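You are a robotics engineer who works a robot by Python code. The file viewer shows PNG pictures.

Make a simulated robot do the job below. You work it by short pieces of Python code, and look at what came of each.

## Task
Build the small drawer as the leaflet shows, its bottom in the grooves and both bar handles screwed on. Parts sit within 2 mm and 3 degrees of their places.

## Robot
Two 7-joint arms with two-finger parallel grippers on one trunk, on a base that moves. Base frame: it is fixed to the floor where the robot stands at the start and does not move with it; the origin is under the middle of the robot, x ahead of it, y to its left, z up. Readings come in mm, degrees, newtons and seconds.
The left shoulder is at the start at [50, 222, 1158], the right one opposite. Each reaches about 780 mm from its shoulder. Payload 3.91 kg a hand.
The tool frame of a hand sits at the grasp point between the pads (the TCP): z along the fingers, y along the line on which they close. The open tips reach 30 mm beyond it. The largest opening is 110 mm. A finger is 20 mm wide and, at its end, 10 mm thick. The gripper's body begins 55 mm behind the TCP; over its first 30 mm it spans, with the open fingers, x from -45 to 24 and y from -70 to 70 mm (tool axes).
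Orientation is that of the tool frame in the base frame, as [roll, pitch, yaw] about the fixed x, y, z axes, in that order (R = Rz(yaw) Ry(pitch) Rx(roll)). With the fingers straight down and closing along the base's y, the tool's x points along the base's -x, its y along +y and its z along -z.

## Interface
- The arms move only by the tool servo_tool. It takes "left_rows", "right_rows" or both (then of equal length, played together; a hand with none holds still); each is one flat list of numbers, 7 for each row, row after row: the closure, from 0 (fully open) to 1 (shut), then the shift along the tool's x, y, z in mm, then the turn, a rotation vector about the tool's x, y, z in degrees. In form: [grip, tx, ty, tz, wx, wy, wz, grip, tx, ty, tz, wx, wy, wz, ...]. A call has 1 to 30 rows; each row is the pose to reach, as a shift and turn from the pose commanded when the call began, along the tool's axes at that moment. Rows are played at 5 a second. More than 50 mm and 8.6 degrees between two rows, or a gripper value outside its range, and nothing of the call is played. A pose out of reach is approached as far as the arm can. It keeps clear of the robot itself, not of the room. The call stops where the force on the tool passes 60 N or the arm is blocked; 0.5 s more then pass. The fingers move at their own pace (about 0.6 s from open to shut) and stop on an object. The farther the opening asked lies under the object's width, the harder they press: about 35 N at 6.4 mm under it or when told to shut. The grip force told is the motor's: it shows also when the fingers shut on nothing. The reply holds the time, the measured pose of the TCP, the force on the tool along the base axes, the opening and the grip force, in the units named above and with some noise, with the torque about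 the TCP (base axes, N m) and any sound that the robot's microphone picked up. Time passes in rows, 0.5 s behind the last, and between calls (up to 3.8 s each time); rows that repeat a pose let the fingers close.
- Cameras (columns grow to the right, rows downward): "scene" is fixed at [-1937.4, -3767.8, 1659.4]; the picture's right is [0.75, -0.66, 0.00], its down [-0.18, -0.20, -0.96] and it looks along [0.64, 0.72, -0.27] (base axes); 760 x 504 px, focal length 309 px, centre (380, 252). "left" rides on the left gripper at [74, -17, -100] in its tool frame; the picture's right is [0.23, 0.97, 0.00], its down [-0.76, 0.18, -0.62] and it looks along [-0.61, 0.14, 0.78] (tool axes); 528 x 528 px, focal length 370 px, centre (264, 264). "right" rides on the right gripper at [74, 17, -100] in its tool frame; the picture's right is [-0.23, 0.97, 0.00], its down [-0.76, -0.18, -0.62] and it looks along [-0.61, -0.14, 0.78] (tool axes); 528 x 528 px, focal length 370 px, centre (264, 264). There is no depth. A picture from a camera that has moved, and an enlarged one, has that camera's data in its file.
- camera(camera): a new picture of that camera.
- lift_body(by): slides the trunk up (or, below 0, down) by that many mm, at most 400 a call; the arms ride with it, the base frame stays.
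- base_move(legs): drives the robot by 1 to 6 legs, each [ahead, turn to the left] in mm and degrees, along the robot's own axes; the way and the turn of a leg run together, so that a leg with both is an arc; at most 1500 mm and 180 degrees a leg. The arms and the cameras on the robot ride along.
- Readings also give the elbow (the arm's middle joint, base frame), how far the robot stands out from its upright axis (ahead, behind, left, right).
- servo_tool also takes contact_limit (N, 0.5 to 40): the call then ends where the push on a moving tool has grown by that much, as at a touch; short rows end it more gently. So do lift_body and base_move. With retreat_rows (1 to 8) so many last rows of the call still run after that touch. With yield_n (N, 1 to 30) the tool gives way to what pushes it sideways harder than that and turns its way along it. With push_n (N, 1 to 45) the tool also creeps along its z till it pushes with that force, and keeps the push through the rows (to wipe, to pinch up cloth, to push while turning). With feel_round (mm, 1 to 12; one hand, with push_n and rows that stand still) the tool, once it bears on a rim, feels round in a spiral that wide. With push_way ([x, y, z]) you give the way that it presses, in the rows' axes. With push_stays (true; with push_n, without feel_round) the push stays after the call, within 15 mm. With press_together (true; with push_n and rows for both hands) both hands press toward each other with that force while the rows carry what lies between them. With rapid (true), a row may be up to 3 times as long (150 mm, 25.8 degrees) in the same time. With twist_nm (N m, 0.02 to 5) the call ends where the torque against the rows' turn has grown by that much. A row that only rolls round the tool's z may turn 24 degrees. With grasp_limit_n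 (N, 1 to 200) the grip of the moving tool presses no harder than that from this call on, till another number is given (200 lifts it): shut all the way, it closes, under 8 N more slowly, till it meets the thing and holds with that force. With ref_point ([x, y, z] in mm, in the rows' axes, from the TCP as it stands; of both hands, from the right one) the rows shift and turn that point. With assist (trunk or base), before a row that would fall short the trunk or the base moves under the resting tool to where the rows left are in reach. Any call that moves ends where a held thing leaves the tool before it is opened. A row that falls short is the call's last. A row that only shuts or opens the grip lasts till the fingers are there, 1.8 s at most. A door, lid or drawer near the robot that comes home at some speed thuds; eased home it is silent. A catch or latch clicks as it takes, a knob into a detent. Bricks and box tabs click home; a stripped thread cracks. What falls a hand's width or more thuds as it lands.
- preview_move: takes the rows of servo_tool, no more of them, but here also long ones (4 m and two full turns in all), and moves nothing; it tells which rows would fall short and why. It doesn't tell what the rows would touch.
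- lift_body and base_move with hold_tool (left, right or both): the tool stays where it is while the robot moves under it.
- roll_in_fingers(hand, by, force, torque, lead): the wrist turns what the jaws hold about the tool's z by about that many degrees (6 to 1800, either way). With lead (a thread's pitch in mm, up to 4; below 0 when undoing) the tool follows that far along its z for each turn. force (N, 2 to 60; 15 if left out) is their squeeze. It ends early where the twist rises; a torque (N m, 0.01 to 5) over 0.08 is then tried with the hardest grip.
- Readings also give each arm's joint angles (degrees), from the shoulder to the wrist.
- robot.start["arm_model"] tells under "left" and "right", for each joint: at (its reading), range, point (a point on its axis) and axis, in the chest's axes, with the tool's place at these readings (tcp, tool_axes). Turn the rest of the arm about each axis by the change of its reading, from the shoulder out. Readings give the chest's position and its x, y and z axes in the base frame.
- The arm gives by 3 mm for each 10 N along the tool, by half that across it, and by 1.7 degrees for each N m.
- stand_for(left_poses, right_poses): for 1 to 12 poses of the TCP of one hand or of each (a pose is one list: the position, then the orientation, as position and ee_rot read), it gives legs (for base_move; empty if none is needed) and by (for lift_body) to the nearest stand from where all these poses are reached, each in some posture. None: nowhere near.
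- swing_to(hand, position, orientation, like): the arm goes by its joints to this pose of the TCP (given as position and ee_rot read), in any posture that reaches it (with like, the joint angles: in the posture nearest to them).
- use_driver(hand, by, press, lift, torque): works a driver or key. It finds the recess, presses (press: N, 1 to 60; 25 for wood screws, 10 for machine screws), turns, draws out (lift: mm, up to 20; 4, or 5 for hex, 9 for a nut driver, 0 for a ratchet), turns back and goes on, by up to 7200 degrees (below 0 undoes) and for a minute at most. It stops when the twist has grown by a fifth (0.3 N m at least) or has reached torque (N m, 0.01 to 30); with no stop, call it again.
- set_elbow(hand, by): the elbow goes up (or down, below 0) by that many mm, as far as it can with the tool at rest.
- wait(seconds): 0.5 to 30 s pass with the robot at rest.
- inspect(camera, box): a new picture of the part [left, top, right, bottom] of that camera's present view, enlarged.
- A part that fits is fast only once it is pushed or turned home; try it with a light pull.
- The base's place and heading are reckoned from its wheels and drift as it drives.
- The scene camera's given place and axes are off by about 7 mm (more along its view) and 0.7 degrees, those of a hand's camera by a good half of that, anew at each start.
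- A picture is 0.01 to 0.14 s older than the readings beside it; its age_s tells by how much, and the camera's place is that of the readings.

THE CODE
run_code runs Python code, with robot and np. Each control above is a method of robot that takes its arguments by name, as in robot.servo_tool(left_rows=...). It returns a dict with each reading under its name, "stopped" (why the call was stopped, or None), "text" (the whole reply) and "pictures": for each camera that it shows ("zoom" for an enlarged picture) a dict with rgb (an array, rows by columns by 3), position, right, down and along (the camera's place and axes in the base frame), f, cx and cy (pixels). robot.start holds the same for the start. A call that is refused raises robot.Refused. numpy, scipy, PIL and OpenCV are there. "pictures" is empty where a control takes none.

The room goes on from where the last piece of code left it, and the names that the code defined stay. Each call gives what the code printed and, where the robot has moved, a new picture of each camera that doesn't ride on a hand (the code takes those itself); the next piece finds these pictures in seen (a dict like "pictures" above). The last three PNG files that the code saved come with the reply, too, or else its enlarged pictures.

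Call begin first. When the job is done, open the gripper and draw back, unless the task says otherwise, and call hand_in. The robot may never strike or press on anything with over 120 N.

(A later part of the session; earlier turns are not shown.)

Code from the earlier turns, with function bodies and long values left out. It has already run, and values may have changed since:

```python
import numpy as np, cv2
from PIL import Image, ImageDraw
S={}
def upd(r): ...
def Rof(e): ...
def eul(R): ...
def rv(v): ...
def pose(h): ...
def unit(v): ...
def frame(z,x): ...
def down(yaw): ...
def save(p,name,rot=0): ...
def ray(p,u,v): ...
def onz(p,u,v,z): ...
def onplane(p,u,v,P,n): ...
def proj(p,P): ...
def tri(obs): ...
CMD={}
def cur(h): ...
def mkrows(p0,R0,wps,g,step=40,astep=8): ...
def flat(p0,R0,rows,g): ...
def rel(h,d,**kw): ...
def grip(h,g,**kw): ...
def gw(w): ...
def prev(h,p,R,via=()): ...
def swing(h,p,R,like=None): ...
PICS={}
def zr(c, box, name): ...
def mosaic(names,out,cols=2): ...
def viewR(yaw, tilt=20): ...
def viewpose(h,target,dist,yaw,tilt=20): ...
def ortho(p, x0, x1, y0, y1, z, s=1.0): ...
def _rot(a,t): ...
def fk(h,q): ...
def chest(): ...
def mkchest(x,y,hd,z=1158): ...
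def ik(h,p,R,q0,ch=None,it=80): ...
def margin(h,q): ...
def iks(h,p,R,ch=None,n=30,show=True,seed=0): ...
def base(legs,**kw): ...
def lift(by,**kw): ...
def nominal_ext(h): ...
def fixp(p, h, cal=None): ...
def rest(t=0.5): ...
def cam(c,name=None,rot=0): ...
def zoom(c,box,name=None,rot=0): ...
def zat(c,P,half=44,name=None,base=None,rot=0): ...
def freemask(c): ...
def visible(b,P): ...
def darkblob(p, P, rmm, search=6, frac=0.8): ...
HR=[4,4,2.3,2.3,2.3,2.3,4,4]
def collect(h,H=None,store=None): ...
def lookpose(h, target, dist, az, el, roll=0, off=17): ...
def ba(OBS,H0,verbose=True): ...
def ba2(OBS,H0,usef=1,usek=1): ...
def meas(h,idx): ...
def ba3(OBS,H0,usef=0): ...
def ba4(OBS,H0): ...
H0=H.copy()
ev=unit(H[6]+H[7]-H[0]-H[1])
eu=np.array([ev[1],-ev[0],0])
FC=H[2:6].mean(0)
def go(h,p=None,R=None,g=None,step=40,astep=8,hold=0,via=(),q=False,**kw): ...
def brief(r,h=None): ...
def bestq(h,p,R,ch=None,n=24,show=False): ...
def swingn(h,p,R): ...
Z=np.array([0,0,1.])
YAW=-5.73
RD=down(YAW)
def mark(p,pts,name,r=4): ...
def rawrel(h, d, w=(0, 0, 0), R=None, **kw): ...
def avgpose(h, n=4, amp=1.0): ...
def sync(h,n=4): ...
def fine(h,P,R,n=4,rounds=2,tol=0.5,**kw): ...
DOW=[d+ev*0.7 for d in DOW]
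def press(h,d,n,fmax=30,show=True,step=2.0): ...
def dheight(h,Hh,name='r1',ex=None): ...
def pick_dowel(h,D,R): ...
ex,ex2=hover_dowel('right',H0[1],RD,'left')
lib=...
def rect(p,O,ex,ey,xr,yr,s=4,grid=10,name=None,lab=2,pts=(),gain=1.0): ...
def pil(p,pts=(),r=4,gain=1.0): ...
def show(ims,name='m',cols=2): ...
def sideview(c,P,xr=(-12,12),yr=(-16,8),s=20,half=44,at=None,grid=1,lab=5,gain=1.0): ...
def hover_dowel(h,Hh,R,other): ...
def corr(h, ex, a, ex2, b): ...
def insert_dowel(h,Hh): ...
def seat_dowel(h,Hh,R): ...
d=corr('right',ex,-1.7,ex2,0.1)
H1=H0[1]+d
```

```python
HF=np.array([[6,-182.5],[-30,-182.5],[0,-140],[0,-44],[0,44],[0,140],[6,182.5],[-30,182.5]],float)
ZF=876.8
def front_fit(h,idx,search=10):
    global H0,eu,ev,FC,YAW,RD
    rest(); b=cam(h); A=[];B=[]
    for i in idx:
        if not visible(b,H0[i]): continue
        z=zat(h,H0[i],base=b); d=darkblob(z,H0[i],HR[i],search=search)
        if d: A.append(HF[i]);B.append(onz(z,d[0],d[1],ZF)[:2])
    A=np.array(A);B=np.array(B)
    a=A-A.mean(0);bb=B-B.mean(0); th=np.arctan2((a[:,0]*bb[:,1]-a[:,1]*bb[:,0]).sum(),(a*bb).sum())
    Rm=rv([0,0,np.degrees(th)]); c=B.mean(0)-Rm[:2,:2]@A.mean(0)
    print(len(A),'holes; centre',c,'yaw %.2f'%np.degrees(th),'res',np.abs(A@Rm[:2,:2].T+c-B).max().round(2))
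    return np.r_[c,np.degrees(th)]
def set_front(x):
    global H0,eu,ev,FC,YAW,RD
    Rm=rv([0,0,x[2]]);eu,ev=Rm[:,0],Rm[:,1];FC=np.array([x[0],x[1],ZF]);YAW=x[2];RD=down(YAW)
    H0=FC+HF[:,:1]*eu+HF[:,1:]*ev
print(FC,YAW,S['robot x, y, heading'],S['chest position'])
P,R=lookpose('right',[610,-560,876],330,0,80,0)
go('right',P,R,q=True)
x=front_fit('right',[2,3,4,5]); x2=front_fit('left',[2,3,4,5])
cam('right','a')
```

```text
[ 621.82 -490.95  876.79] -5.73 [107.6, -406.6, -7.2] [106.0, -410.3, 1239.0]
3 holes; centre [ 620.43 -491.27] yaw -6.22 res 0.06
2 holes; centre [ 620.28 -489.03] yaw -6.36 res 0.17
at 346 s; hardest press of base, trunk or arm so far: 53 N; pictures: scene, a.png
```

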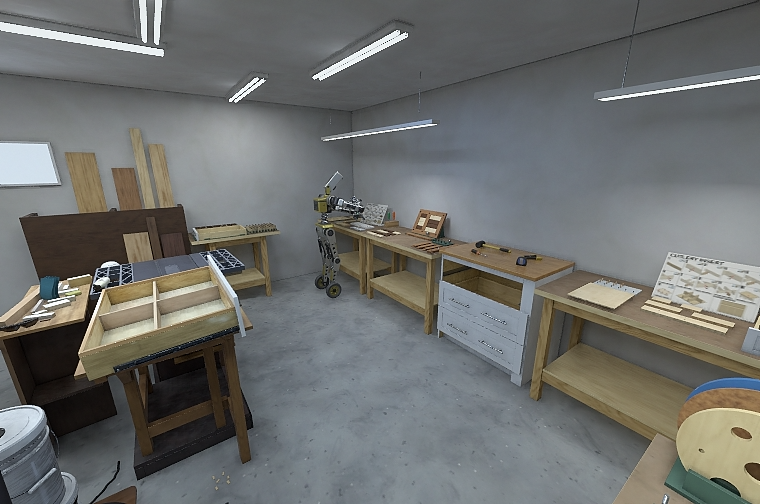

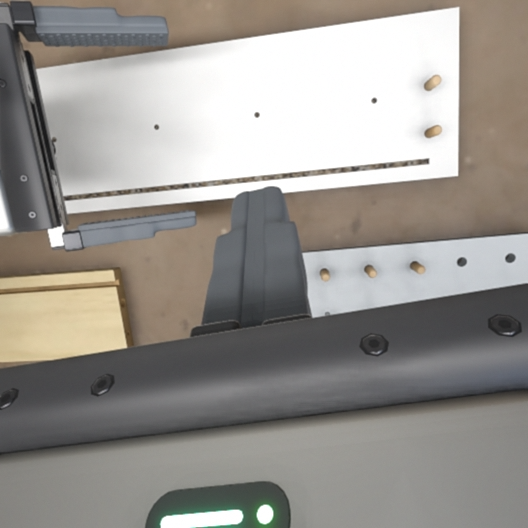

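```python
set_front([620.4,-490.6,-6.25])
def seat_dowel(h,Hh,R,fmax=30):
    grip(h,1.0,q=True)
    go(h,Hh+[0,0,75],R,q=True)
    fine(h,Hh+[0,0,57],R,n=3,rounds=1)
    go(h,Hh+[0,0,44],R,step=3,contact_limit=5)
    log=press(h,-Z,7,fmax=fmax,step=3.5)
    print('proud',pose(h)[0][2]-31.5-Hh[2])
    rel(h,[0,0,3.5*len(log)+8],q=True,step=6); CMD.pop(h,None); rel(h,[0,0,30],q=True)
seat_dowel('right',H0[1],RD); rest()
show([sideview('left',H0[1],yr=(-24,6),s=14)[0],sideview('left',H0[0],yr=(-24,6),s=14)[0]])
```

```text
fine right last err [0.02 1.02 2.6 ] 0.47 deg
R [570.6, -668.6, 927.8] [-179.9, -0.1, -6.4] F [-0.4, 0.4, 1.0] T [0.02, 0.0, -0.01] w 0.0 g 25.3
   >> stopped in row 5 (right hand): the force on the tool changed by as much as was asked; the commanded pose now lies on the row's line, as far along as the tool got
   0 [ 571.  -668.2  927.8] adv 0.0 F [-0.3  1.1  7.5] T [0.02, 0.03, 0.01] w 0.0 []
   1 [ 572.5 -668.6  927. ] adv 0.8 F [-1.1  0.4 13.3] T [0.02, 0.04, -0.01] w 0.0 []
   2 [ 570.6 -667.6  926.5] adv 1.3 F [-3.1  1.  17.5] T [0.0, 0.11, 0.02] w 0.0 []
   3 [ 572.5 -667.9  924.9] adv 2.9 F [-1.8 -1.6 22.9] T [-0.02, 0.03, -0.05] w 0.0 []
   4 [ 572.3 -667.8  925.9] adv 1.9 F [-2.  -0.5 28.3] T [-0.05, 0.04, -0.01] w 0.0 []
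   5 [ 571.9 -668.   925.8] adv 2.0 F [-2.2  0.9 33.4] T [0.01, -0.01, -0.02] w 0.0 []
proud 17.5
at 361 s; hardest press of base, trunk or arm so far: 53 N; pictures: scene, m.png
```

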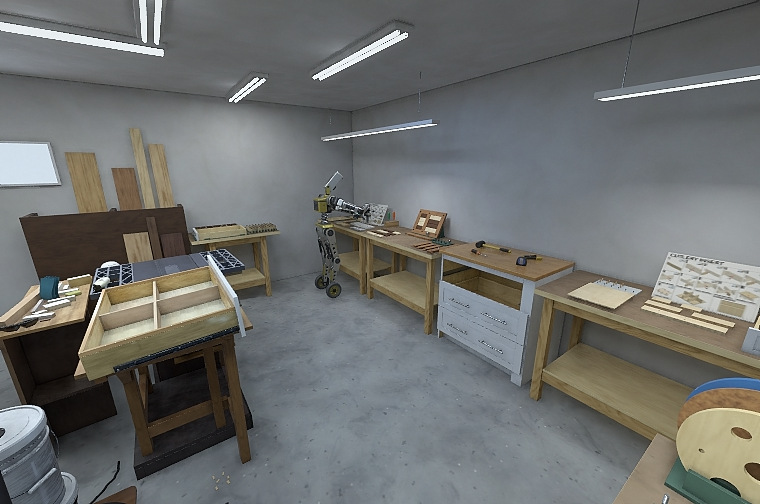

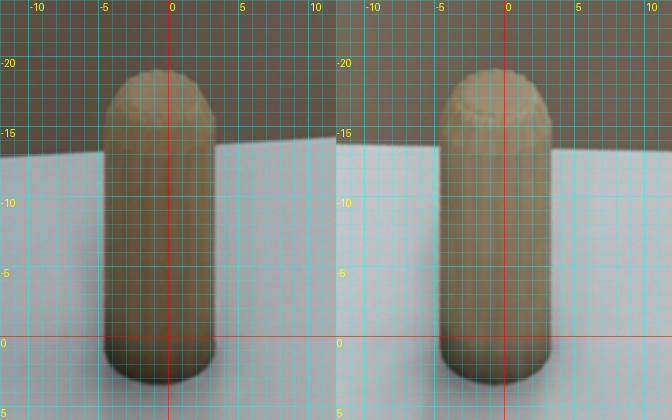

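```python
go('right',[480,-760,1050],down(0),g=0,q=True)
P,R=lookpose('left',[720,-130,874],400,-5,80,0,20);print(P)
go('left',[560,-350,1080],down(-45),q=True)
go('left',P,R,q=True);rest();b=cam('left','sB'); print(S['left_joint angles'],S['left_elbow'])
z=zoom('left',[130,0,400,270]);PICS['sBz']=z
rect(z,[720,-130,873.8],[0,-1,0],[-1,0,0],(-100,100),(-170,150),3.5,10,'r1')
```

```text
[ 635.29 -139.65 1144.32]
[120.7, 68.8, -113.0, 109.5, -98.3, 69.6, 44.0] [327.9, 59.6, 1294.8]
at 367 s; hardest press of base, trunk or arm so far: 53 N; pictures: scene, sB.png, r1.png
```

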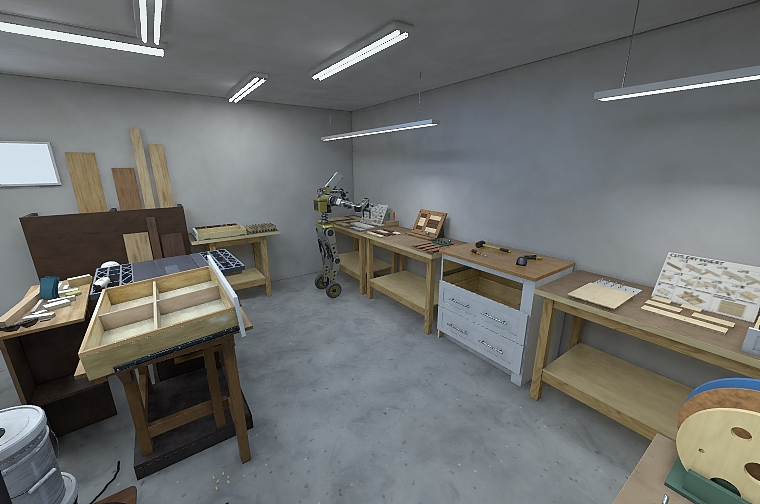

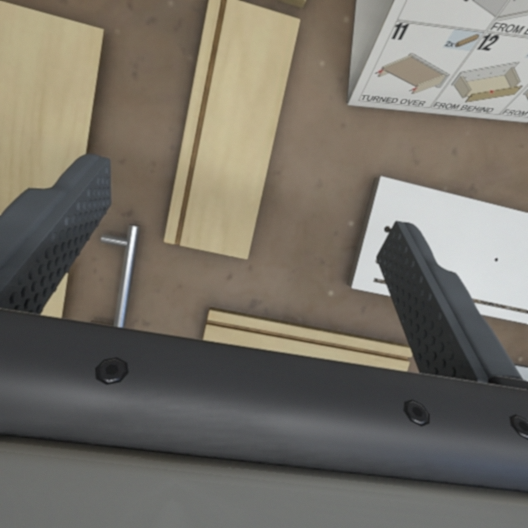

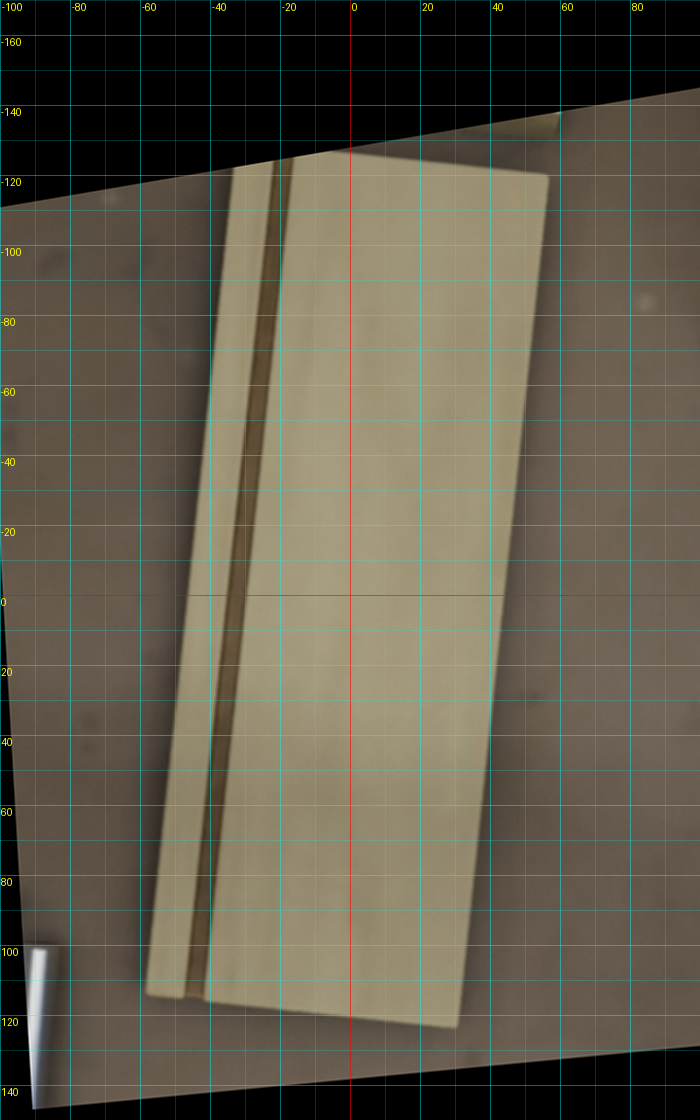

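```python
lib=r'''
def track(h,wps,q=None,ch=None,show=True,n=6):
    q=np.array(S[h+'_joint angles']) if q is None else np.array(q,float)
    c,C=ch or chest(); p,R,_,_=fk(h,q); pa,Ra=C@p+c,C@R; ok_all=True
    for pb,Rb in wps:
        mm=99
        for p,R in mkrows(pa,Ra,[(pb,Rb)],0,60,15):
            q,ok,el=ik(h,p,R,q,ch); ok_all&=ok; mm=min(mm,margin(h,q) if ok else -1)
        if show: print('   ',np.array(pb).round(0),'m%.0f'%mm,q.round(0),el.round(0))
        pa,Ra=np.array(pb,float),Rb
    return ok_all,q
'''
open('lib9.py','w').write(lib); exec(lib)
SB=np.array([723,-129.2,891.8]); RB=down(173.9)
Rm=frame(-ev,Z)
TB=FC-21*eu-182.5*ev+ev*25.5+[0,0,122.5]
print(TB)
track('left',[(SB+[-60,0,120],down(-90)),(SB+[0,0,60],RB),(SB,RB),(SB+[-60,-30,160],RB),([620,-350,1080],down(-96)),(TB+[0,0,50],Rm),(TB,Rm)])
```

```text
[ 582.43 -644.38  999.3 ]
    [ 663. -129. 1012.] m30 [ 102.   50. -117.   76.  -78.   75.  -60.] [ 412.   -6. 1274.]
    [ 723. -129.  952.] m3 [  88.   36. -111.   48.  -76.   73. -169.] [ 453.  -67. 1222.]
    [ 723. -129.  892.] m0 [  74.   33.  -93.   40.  -90.   73. -172.] [ 451.  -82. 1167.]
    [ 663. -159. 1052.] m10 [  91.   50.  -91.   78.  -89.   90. -151.] [ 417.   -9. 1243.]
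    [ 620 -350 1080] m23 [ 94.  29. -90.  84. -86.  92. -34.] [ 468. -105. 1259.]
    [ 582. -644. 1049.] m23 [ 49.   0. -53.  60. -56.  45. -86.] [ 412. -239. 1051.]
    [ 582. -644.  999.] m20 [ 45.  -3. -51.  50. -54.  50. -96.] [ 399. -256. 1040.]
at 367 s; hardest press of base, trunk or arm so far: 53 N; pictures: none, as the robot has not moved
```

```python
RB=down(-6.1); Rm=frame(-ev,-Z)
track('left',[(SB+[0,0,60],RB),(SB,RB),(SB+[-60,-30,160],RB),([620,-250,1080],down(60)),([600,-400,1080],frame(-ev-Z,ev-Z)),(TB+[0,0,50],Rm),(TB,Rm)])
```

```text
[ 723. -129.  952.] m30 [  90.   35. -116.   48.  -72.   71.   10.] [ 455.  -70. 1230.]
    [ 723. -129.  892.] m32 [  82.   31. -115.   39.  -71.   66.    7.] [ 459.  -90. 1193.]
    [ 663. -159. 1052.] m28 [ 108.   47. -118.   78.  -75.   78.   28.] [ 417.  -18. 1296.]
    [ 620 -250 1080] m26 [ 115.   40. -121.   91.  -71.   76.  110.] [ 425.  -46. 1331.]
    [ 600 -400 1080] m30 [  98.   41. -106.   92.  -46.   48.  122.] [ 439.  -43. 1267.]
    [ 582. -644. 1049.] m28 [ 58.   5. -73.  60. -28.  38.  82.] [ 439. -220. 1086.]
    [ 582. -644.  999.] m24 [ 53.   1. -71.  50. -27.  44.  74.] [ 424. -239. 1066.]
at 367 s; hardest press of base, trunk or arm so far: 53 N; pictures: none, as the robot has not moved
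```

```python
go('left',SB+[0,0,60],RB,q=True)
fine('left',SB+[0,0,25],RB,n=3)
r=go('left',SB+[0,0,-3],RB,step=4,contact_limit=4)
print(pose('left')[0][2]-31.5)
rel('left',[0,0,2.5],q=True);rest();print(pose('left')[0][2]-31.5,S['left_force'])
grip('left',1.0)
rel('left',[0,0,40],step=10,hold=2)
cam('left','a')
```

```text
fine left last err [0.87 0.07 0.  ] 0.14 deg
L [723.8, -129.7, 889.9] [180.0, -0.1, -6.1] F [0.2, 0.0, 3.0] T [0.17, -0.03, -0.01] w 109.7 g 0.0
858.4
860.1 [-0.1, -0.3, 0.6]
L [723.3, -129.2, 891.7] [180.0, -0.1, -6.1] F [-0.2, -0.3, 1.0] T [-0.07, 0.01, 0.03] w 89.7 g 35.2
L [722.8, -129.7, 931.5] [180.0, -0.1, -6.1] F [0.5, -0.6, -2.2] T [-0.02, -0.01, 0.03] w 89.7 g 35.2
at 381 s; hardest press of base, trunk or arm so far: 53 N; pictures: scene, a.png
```

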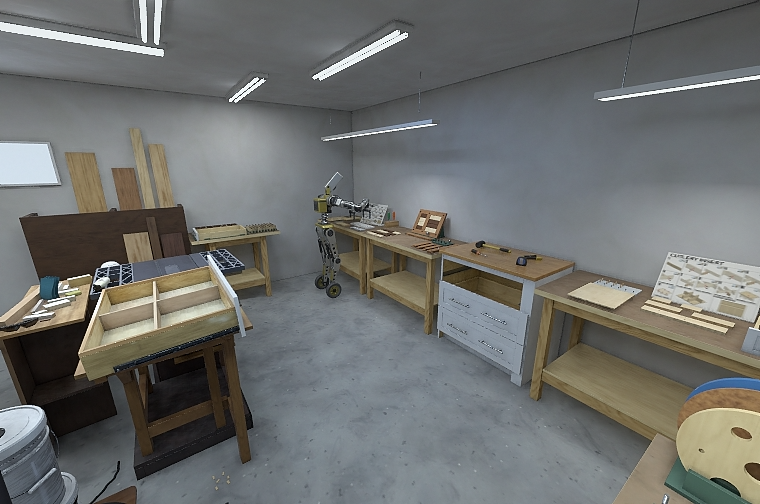

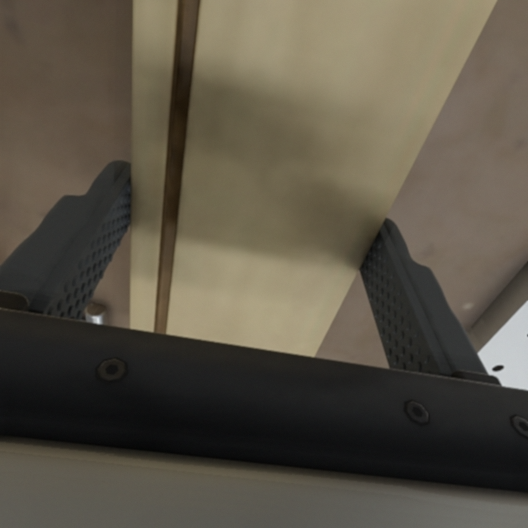

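```python
go('left',[600,-280,1060],down(80),via=[(SB+[-60,-30,140],RB)],step=30,astep=6)
P,R=lookpose('right',[580,-400,1035],380,84,15,0,14);print(P)
go('right',P,R,q=True);rest();b=cam('right');z=zat('right',[580,-400,1035],70)
show([b,z]);print(S['right_joint angles'])
```

```text
L [600.4, -281.0, 1057.8] [-180.0, -0.3, 80.3] F [-0.2, -0.1, -2.2] T [-0.01, -0.01, -0.01] w 89.7 g 34.6
[ 535.04 -665.11 1057.62]
[32.0, 48.3, -32.1, 80.0, -36.4, 78.2, -89.2]
at 390 s; hardest press of base, trunk or arm so far: 53 N; pictures: scene, m.png
```

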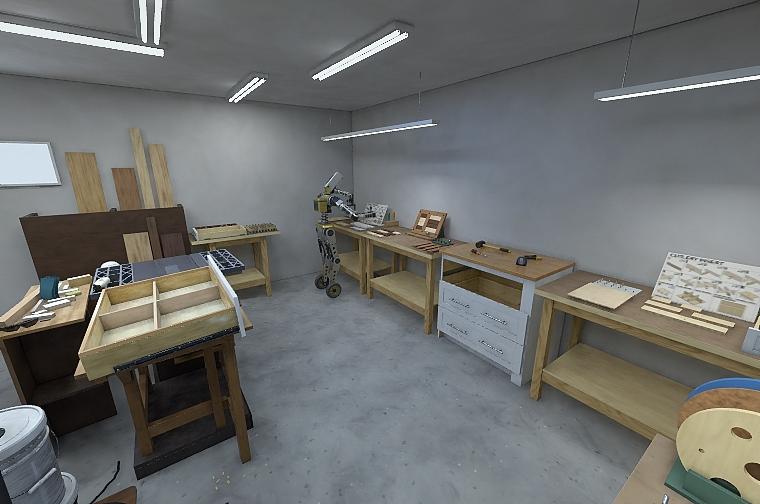

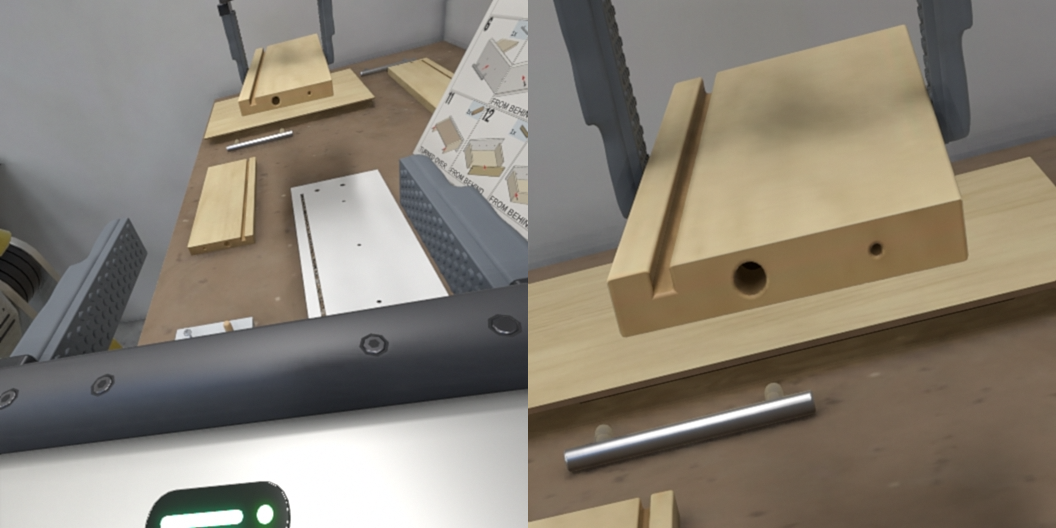

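```python
p,R=pose('left')
im=rect(z,p-R[:,0]*122.5+R[:,2]*25.5,-R[:,1]*np.sign(-R[:,1]@eu),R[:,2],(-55,55),(-15,15),10,1,lab=5)
Bt=FC-21*eu-182.5*ev
P,R=lookpose('right',Bt+[0,0,15],340,84,28,0,8);print(P)
go('right',P,R,q=True);print(S['right_joint angles'])
go('left',TB+[0,0,45],Rm,via=[([600,-420,1080],frame(-ev-Z,ev-Z)),(TB+[0,40,70],Rm)],step=30,astep=6)
fine('left',TB+[0,0,23],Rm);rest()
b=cam('right');z=zat('right',Bt+[0,0,15],70)
show([im,rect(z,Bt,eu,-Z,(-55,55),(-45,10),10,1,lab=5),b],cols=1)
```

```text
[ 538.55 -898.23  947.68]
R [536.9, -838.9, 975.3] [179.8, -74.8, 83.9] F [-0.3, -0.3, -0.4] T [0.02, 0.02, 0.01] w 110.0 g 0.1
   >> right hand out of reach, approached as far as the arm can: row 6 (row 6: joint 6 at its end (1 is at the shoulder); short by 28.0 mm and 2.0 degrees)
Traceback (most recent call last):
  File "code52", line 6, in <module>
    go('right',P,R,q=True);print(S['right_joint angles'])
    ~~^^^^^^^^^^^^^^^^^^^^
RuntimeError: short
at 392 s; hardest press of base, trunk or arm so far: 53 N; pictures: scene
```

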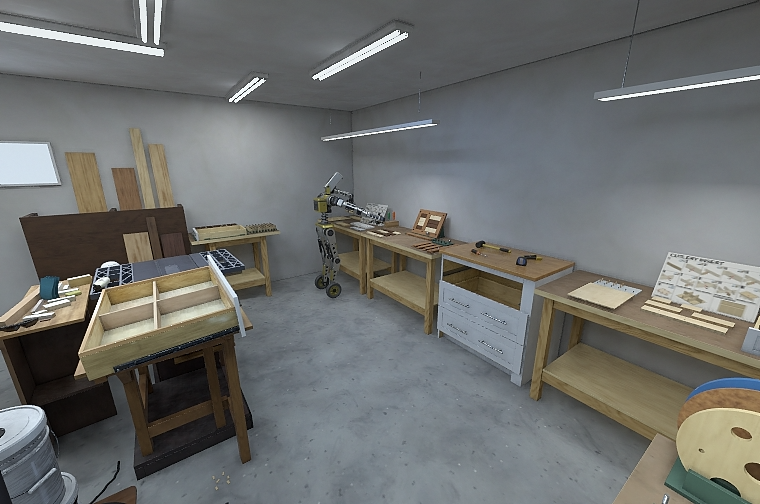

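```python
for az,el,dist in [(84,38,300),(75,35,300),(60,35,300),(30,35,300),(10,35,280)]:
    P,R=lookpose('right',Bt+[0,0,15],dist,az,el,0,12);print(az,el,dist,end='');track('right',[(P,R)])
P,R=lookpose('right',Bt+[0,0,15],300,75,35,0,12)
go('right',P,R,q=True);print(S['right_joint angles'])
go('left',TB+[0,0,45],Rm,via=[([600,-420,1080],frame(-ev-Z,ev-Z)),(TB+[0,40,70],Rm)],step=30,astep=6)
fine('left',TB+[0,0,23],Rm);rest()
b=cam('right');z=zat('right',Bt+[0,0,15],80)
show([im,rect(z,Bt,eu,-Z,(-55,55),(-45,10),10,1,lab=5),b],cols=1)
```

```text
84 38 300    [ 544. -846.  966.] m9 [  57.   43.  -46.   24.  -60.  106. -115.] [ 301. -853. 1126.]
75 35 300    [ 516. -842.  957.] m22 [  36.   54.  -33.   50.  -51.   93. -104.] [ 221. -884. 1100.]
60 35 300    [ 474. -819.  957.] m27 [  3.  69. -19.  81. -37.  64. -99.] [ 120. -912. 1125.]
30 35 300    [ 413. -746.  957.] m8 [ -58.   68.   19.  123.  -22.   10. -107.] [  16. -903. 1166.]
10 35 280    [ 413. -682.  945.] m8 [ -37.   59.  -14.  136.  -34.  -29. -104.] [  20. -878. 1103.]
[38.2, 55.8, -40.0, 49.8, -47.0, 91.1, -105.8]
L [582.6, -645.1, 1043.3] [112.4, 89.8, 16.3] F [0.7, 0.1, -1.6] T [0.05, 0.02, 0.02] w 89.7 g 35.3
fine left last err [ 0.39 -0.22 -0.4 ] 0.19 deg
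at 408 s; hardest press of base, trunk or arm so far: 53 N; pictures: scene, m.png
```

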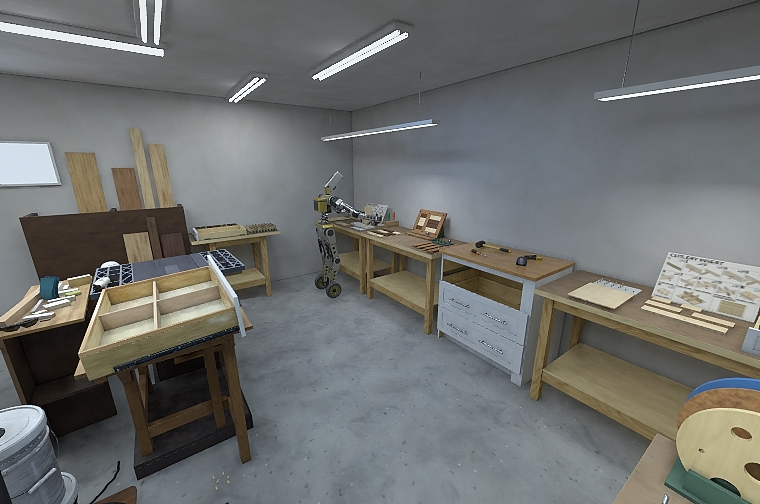

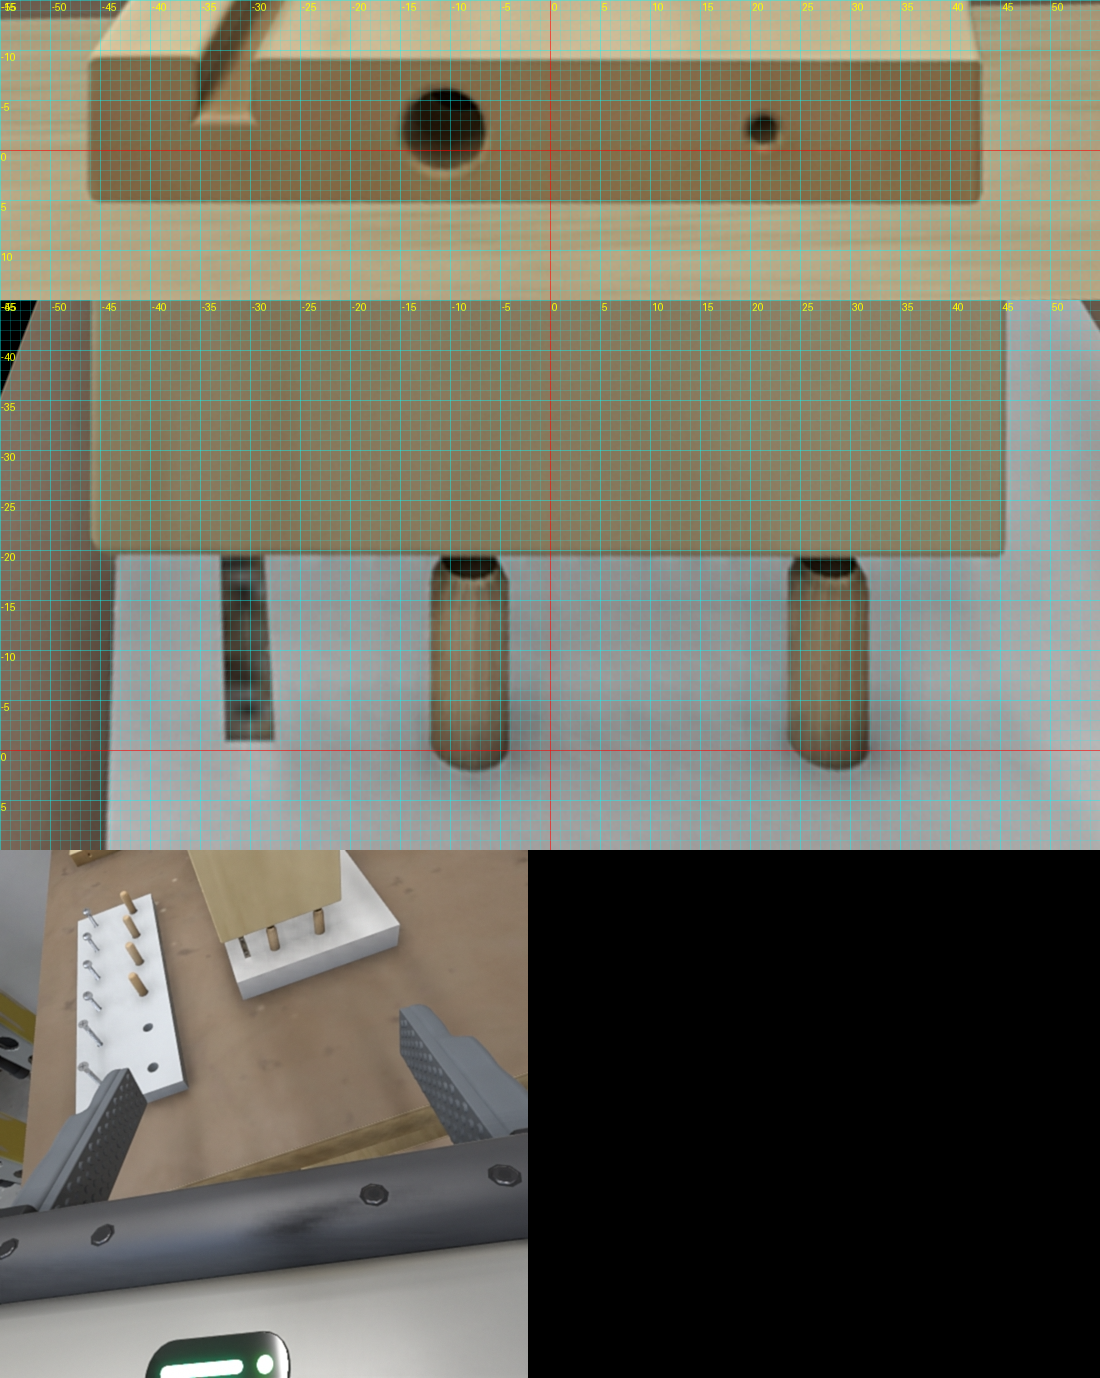

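```python
V1=z
P,R=lookpose('right',Bt+[0,0,15],280,20,42,0,14);track('right',[(P,R)])
go('right',P,R,q=True);rest();print(S['right_joint angles'])
b=cam('right');V2=zat('right',Bt+[0,0,15],70)
def boxpts(O,ex,ey,xs,ys): return [O+ex*x+ey*y for x in xs for y in ys]
show([rect(V2,Bt-45*eu,-ev,-Z,(-40,25),(-45,10),10,1,lab=5),pil(V2,[H0[0]+18*Z,H0[1]+18*Z]+boxpts(Bt+23*Z,eu,ev,[-45,45],[-7.5,7.5])),b],cols=2)
```

```text
[ 429. -707.  967.] m5 [ -41.   56.    8.  134.   33.  -22. -167.] [   7. -872. 1102.]
[-42.9, 66.3, 4.2, 133.9, 10.3, -18.0, -138.1]
at 411 s; hardest press of base, trunk or arm so far: 53 N; pictures: scene, m.png
```

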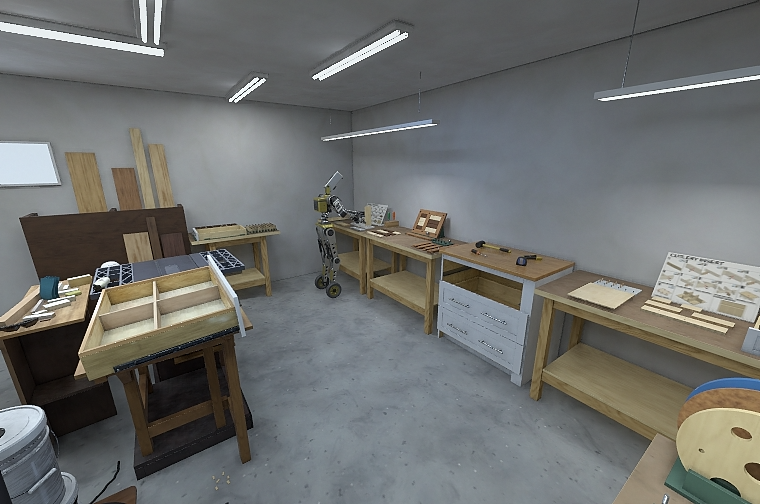

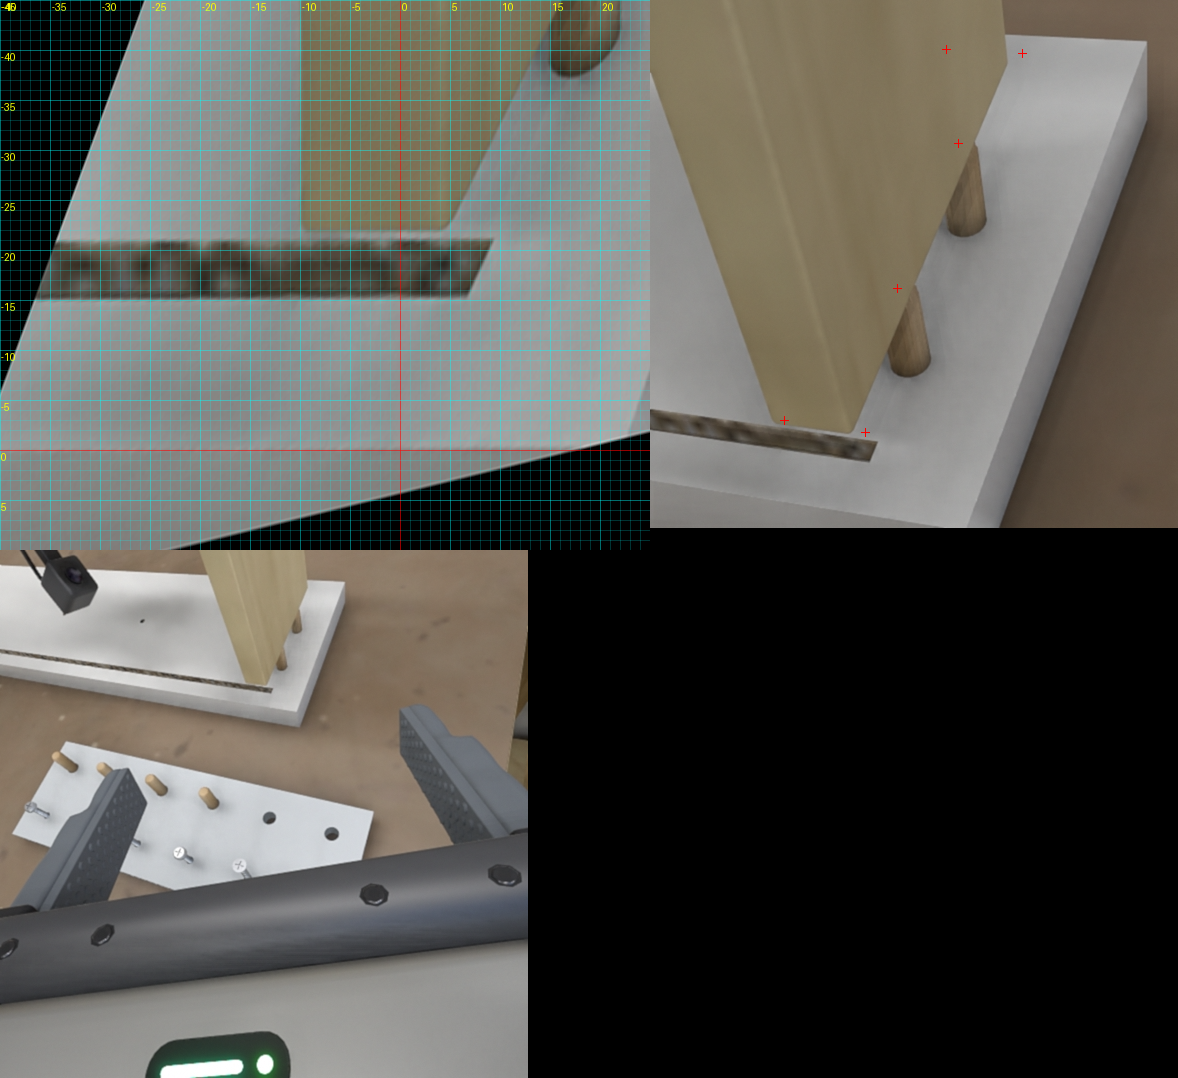

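```python
def rp(p,O,ex,ey,x,y): return (p,*proj(p,np.array(O)+np.array(ex)*x+np.array(ey)*y))
M=np.array([eu,ev,Z])
def loc(t): return (M@(t[0]-FC)).round(2),t[1]
a=loc(tri([rp(V1,Bt,eu,-Z,-45.9,-19.7),rp(V2,Bt-45*eu,-ev,-Z,5.0,-21.9)]));print(a)
b_=loc(tri([rp(V1,Bt,eu,-Z,45.5,-19.4),(V2,358,64)]));print(b_)
print(loc(tri([rp(V1,Bt,eu,-Z,-32.5,-0.95),rp(V2,Bt-45*eu,-ev,-Z,6.7,-15.4)])))
print(loc(tri([rp(V1,Bt,eu,-Z,-27.6,-0.95),rp(V2,Bt-45*eu,-ev,-Z,9.4,-21.1)])))
p,R=pose('left');im=rect(V2,Bt-45*eu,-ev,-Z,(-40,25),(-65,10),10,1,lab=5)
z=zat('right',Bt+[0,0,70],100); rect(z,Bt-45*eu,-ev,-Z,(-40,25),(-125,10),7,1,'r1',lab=5)
```

```text
(array([ -66.82, -187.98,   23.25]), [0.22, 0.22])
(array([  22.73, -187.31,   22.2 ]), [0.48, 0.48])
(array([ -53.72, -181.68,   -0.11]), [0.42, 0.42])
(array([ -48.81, -181.71,   -0.12]), [0.45, 0.45])
at 411 s; hardest press of base, trunk or arm so far: 53 N; pictures: r1.png
```

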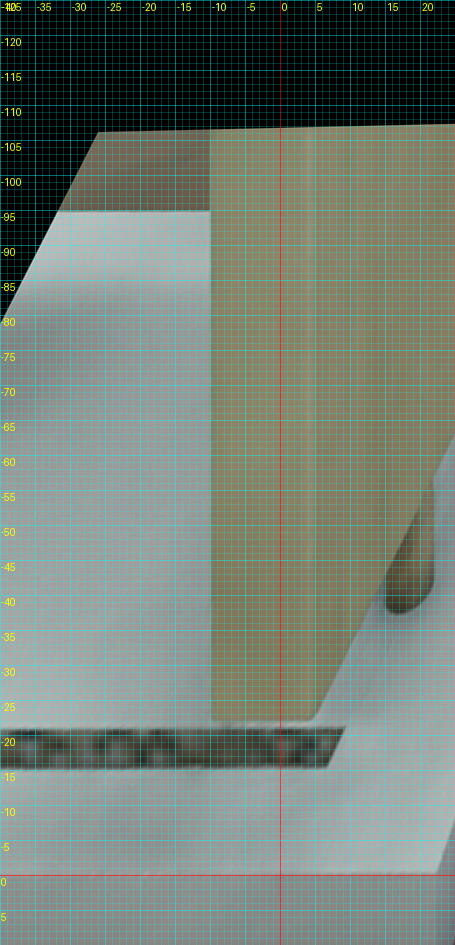

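```python
p,R=cur('left')
go('left',p+eu*1.8-ev*1.5,rv([0,0,-0.2])@R,q=True);rest()
z=zat('right',Bt+[0,0,15],70); i1=pil(z,[H0[0]+18*Z,H0[1]+18*Z]+boxpts(Bt+23*Z,eu,ev,[-45,45],[-7.5,7.5]))
log=press('left',-Z,7,fmax=8,step=2)
print('gap',pose('left')[0][2]-122.5-ZF)
z=zat('right',Bt+[0,0,15],70); g=pose('left')[0][2]-122.5-ZF
show([i1,pil(z,boxpts(Bt+g*Z,eu,ev,[-45,45],[-7.5,7.5]))])
```

```text
0 [ 584.4 -646.7 1019.7] adv 2.5 F [ 0.5  1.  -1.7] T [0.09, 0.02, 0.02] w 89.7 []
   1 [ 584.6 -646.7 1018.2] adv 4.0 F [ 0.1 -0.4 -2.9] T [0.07, -0.01, 0.03] w 89.7 []
   2 [ 584.2 -646.6 1016. ] adv 6.2 F [ 0.  -0.6 -1.8] T [0.08, 0.0, 0.01] w 89.7 []
   3 [ 583.  -647.5 1015. ] adv 7.2 F [ 1.5 -0.9 -1.2] T [-0.12, -0.08, 0.05] w 89.7 []
   4 [ 583.2 -647.1 1014.7] adv 7.5 F [-0.1  0.3  3.5] T [-0.06, -0.08, 0.04] w 89.7 []
   5 [ 583.9 -645.3 1014.4] adv 7.8 F [0.  1.  6.1] T [0.11, -0.01, 0.1] w 89.7 []
   6 [ 585.  -647.5 1012.7] adv 9.5 F [-1.8  2.2  8.4] T [0.09, 0.02, 0.09] w 89.7 []
gap 13.400000000000091
at 417 s; hardest press of base, trunk or arm so far: 53 N; pictures: scene, m.png
```

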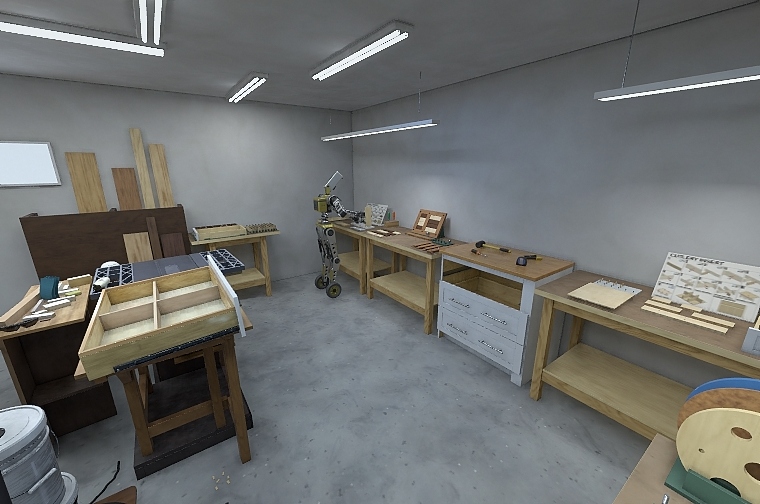

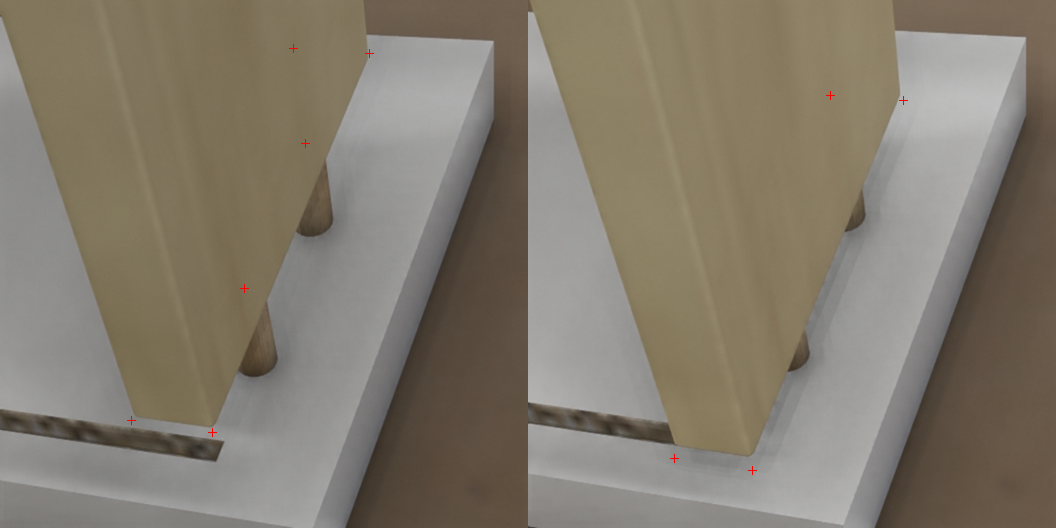

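```python
log=press('left',-Z,8,fmax=22,step=2)
g=pose('left')[0][2]-122.5-ZF;print('gap',g)
z=zat('right',Bt+[0,0,15],70)
show([pil(z,boxpts(Bt+g*Z,eu,ev,[-45,45],[-7.5,7.5])),rect(z,Bt-45*eu,-ev,-Z,(-25,25),(-40,10),10,1,lab=5)])
```

```text
0 [ 585.1 -646.7 1013.6] adv -0.9 F [-1.6  3.6 10.6] T [0.04, 0.07, 0.06] w 89.7 []
   1 [ 585.  -646.3 1013.1] adv -0.4 F [-1.   2.3 13.1] T [0.01, 0.05, 0.12] w 89.7 []
   2 [ 583.2 -646.4 1012.4] adv 0.3 F [-0.9  1.9 14. ] T [-0.05, 0.02, 0.06] w 89.7 []
   3 [ 584.1 -648.1 1011.4] adv 1.3 F [-0.8  2.1 16.9] T [-0.03, 0.06, 0.11] w 89.7 []
   4 [ 584.5 -647.3 1011.4] adv 1.3 F [-1.3  2.6 19.3] T [-0.29, -0.01, 0.17] w 89.7 []
   5 [ 584.6 -647.5 1010.9] adv 1.8 F [-2.4  3.4 22. ] T [-0.26, 0.08, 0.16] w 89.7 []
   6 [ 583.1 -647.6 1008.6] adv 4.1 F [-0.7  2.7 24.2] T [-0.36, 0.1, 0.13] w 89.7 []
gap 9.300000000000068
at 422 s; hardest press of base, trunk or arm so far: 53 N; pictures: scene, m.png
```

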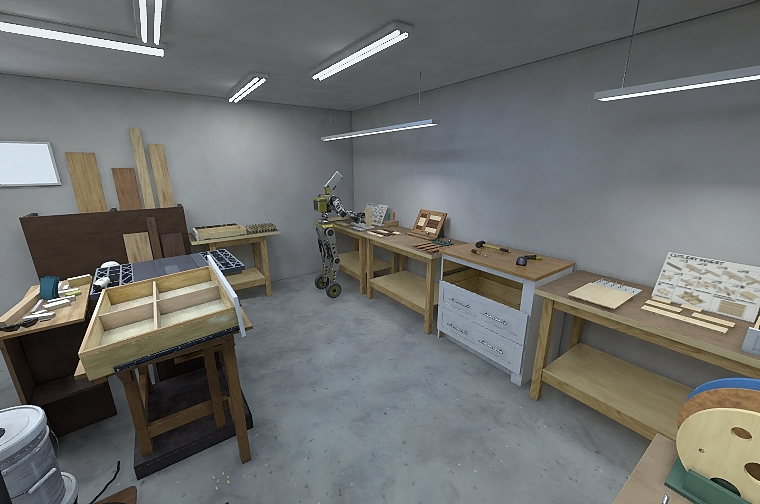

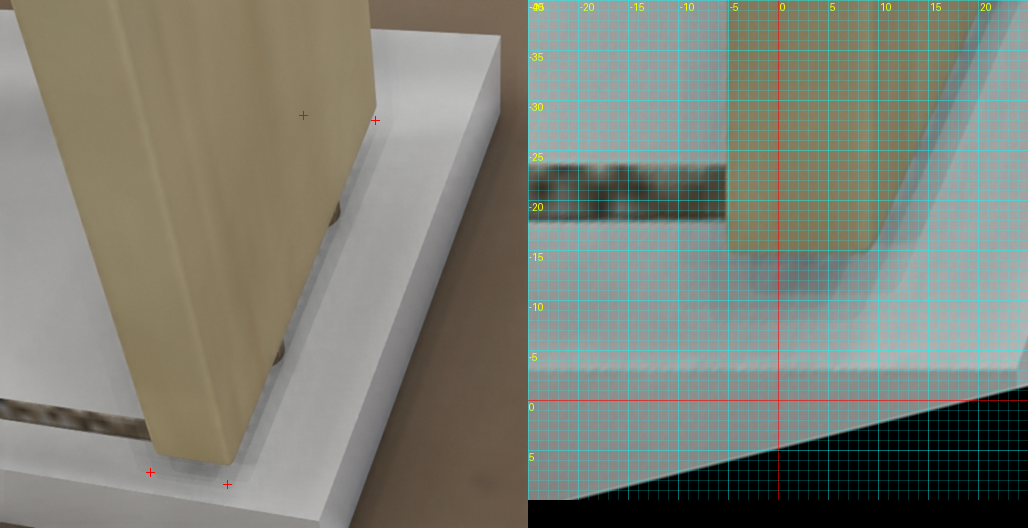

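```python
lib=r'''
def unload(h,F0=(0,0,0),tol=2.5,n=6,k=0.25):
    for i in range(n):
        r=rest(0.6); F=np.array(r[h+'_force'])-F0
        if np.linalg.norm(F)<tol: break
        d=F*k; 
        if np.linalg.norm(d)>8: d*=8/np.linalg.norm(d)
        rawrel(h,d,R=pose(h)[1])
    CMD.pop(h,None); print('unloaded',F)
'''
open('lib10.py','w').write(lib); exec(lib)
unload('left')
grip('left',0.0,q=True)
rel('left',ev*70+Z*10,q=True,step=20)
x=front_fit('right',[2,3])
top=Bt+9*eu+Z*(245+11.5+31.5)
go('right',[450,-790,1120],frame([0.5,0.2,-0.8],[1,0,0]),q=True); print(S['right_joint angles'])
for yaw in (-6,40,84): print(yaw);bestq('right',top,down(yaw),show=True)
```

```text
unloaded [-1.5  0.9  3.4]
1 holes; centre [ 617.96 -489.92] yaw 0.00 res 0.0
[-43.1, 83.6, 54.9, 127.1, 90.9, -68.4, -150.6]
-6
   m28 [ 120.   34. -115.   80.  -65.   87.   39.] [ 337. -813. 1359.]
   m21 [ 112.   36. -102.   80.  -73.   94.   42.] [ 345. -823. 1328.]
   m18 [ 128.   30. -129.   80.  -55.   80.   35.] [ 331. -795. 1391.]
40
   m25 [ 124.   32. -122.   80.  -60.   84.   -9.] [ 334. -805. 1376.]
   m20 [ 110.   36. -100.   80.  -74.   95.   -4.] [ 346. -824. 1323.]
   m17 [107.  37. -95.  80. -77.  98.  -3.] [ 349. -825. 1311.]
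84
   m18 [109.  36. -97.  80. -76.  97. -48.] [ 347. -825. 1317.]
   m16 [ 129.   29. -131.   80.  -53.   79.  -56.] [ 330. -792. 1396.]
   m11 [ 131.   27. -136.   80.  -49.   77.  -58.] [ 328. -783. 1407.]
at 433 s; hardest press of base, trunk or arm so far: 53 N; pictures: scene, 874_zoom.png, 875_zoom.png
```

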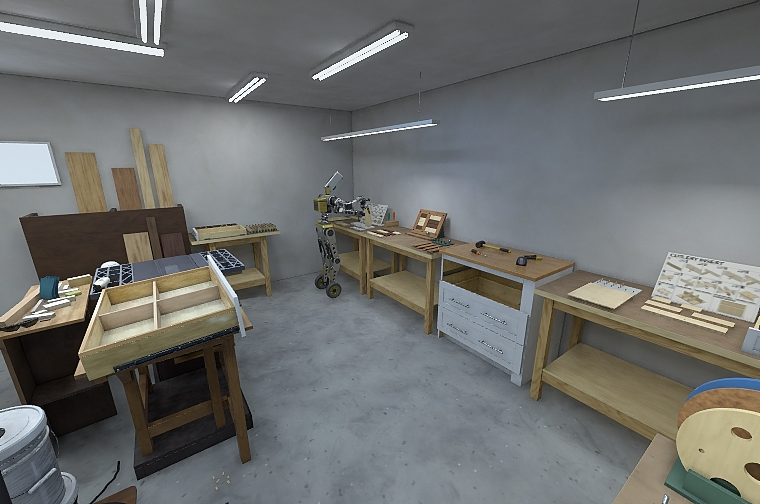

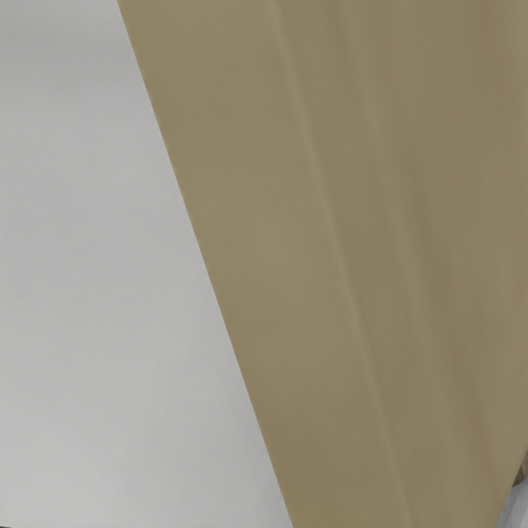

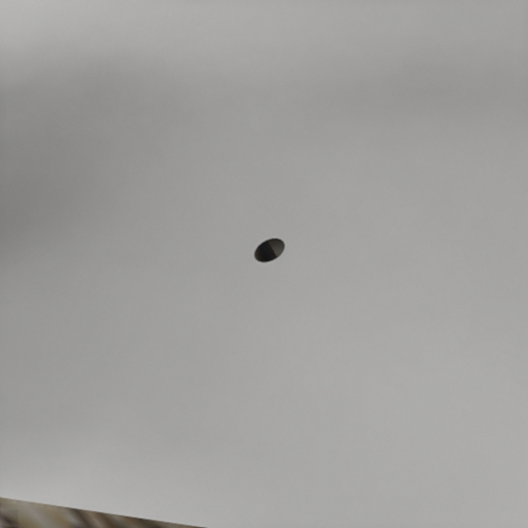

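```python
track('right',[([380,-1000,1180],down(-30))])
go('right',[380,-1000,1180],frame([0.3,0,-0.9],[1,-0.3,0]),q=True,g=1.0)
swingn('right',[400,-1000,1200],down(-30))
go('right',top+[0,0,45],RD,via=[([500,-800,1230],RD)],q=True); print(S['right_joint angles'])
fine('right',top+[0,0,15],RD,n=3,rounds=1);rest()
b=cam('right'); z=zat('right',top-Z*31.5,100)
show([b,rect(z,top-Z*31.5,-ev,-eu,(-30,30),(-45,70),5,5)])
```

```text
[  380 -1000  1180] m2 [ -40.   93.   63.   84.   90. -113. -160.] [ 122. -934. 1258.]
Traceback (most recent call last):
  File "code59", line 4, in <module>
    swingn('right',[400,-1000,1200],down(-30))
    ~~~~~~^^^^^^^^^^^^^^^^^^^^^^^^^^^^^^^^^^^^
Refused: it found no way there; nothing moved
at 435 s; hardest press of base, trunk or arm so far: 53 N; pictures: scene
```

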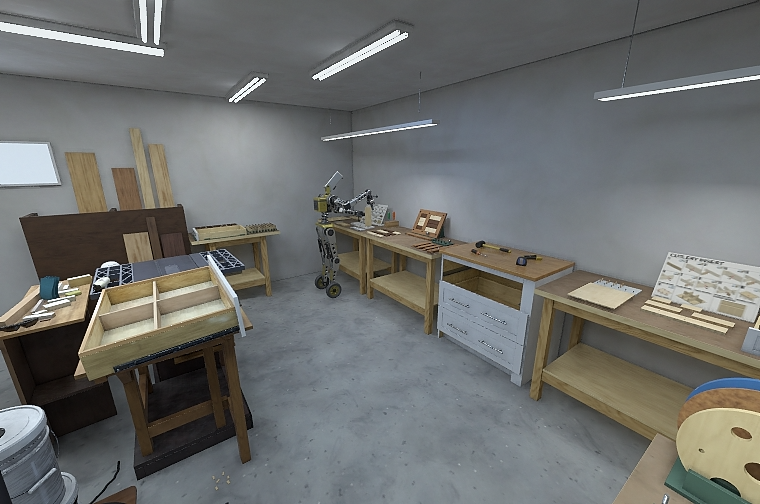

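```python
print(S['right_joint angles'],S['right_elbow'])
done=False
for p,R in [([400,-950,1120],down(-20)),([400,-1000,1150],frame([0.5,-0.2,-0.8],[1,0,0])),([420,-980,1100],frame([0.7,-0.3,-0.6],[1,0,0])),([350,-950,1080],down(0))]:
    q=bestq('right',p,R,show=True)
    try:
        swing('right',p,R,like=q); done=True; break
    except robot.Refused as e: print(e)
```

```text
[-49.4, 81.3, 78.0, 94.7, 89.8, -100.5, -172.8] [75.9, -928.7, 1222.0]
   m15 [-11.  93.  21.  97. -86. 100.  21.] [ 116. -934. 1261.]
   m14 [-27.  92.  38.  97. -87. 101.  21.] [ 117. -934. 1255.]
   m14 [-37.  91.  48.  97. -88. 101.  21.] [ 117. -934. 1253.]
R [400.9, -949.4, 1122.8] [-179.9, -0.3, -20.0] F [0.6, -0.9, 1.1] T [-0.02, 0.01, -0.04] w 0.0 g 26.1
  q [-11.2, 92.9, 21.5, 96.6, -86.0, 99.6, 20.7]
at 443 s; hardest press of base, trunk or arm so far: 53 N; pictures: scene
```

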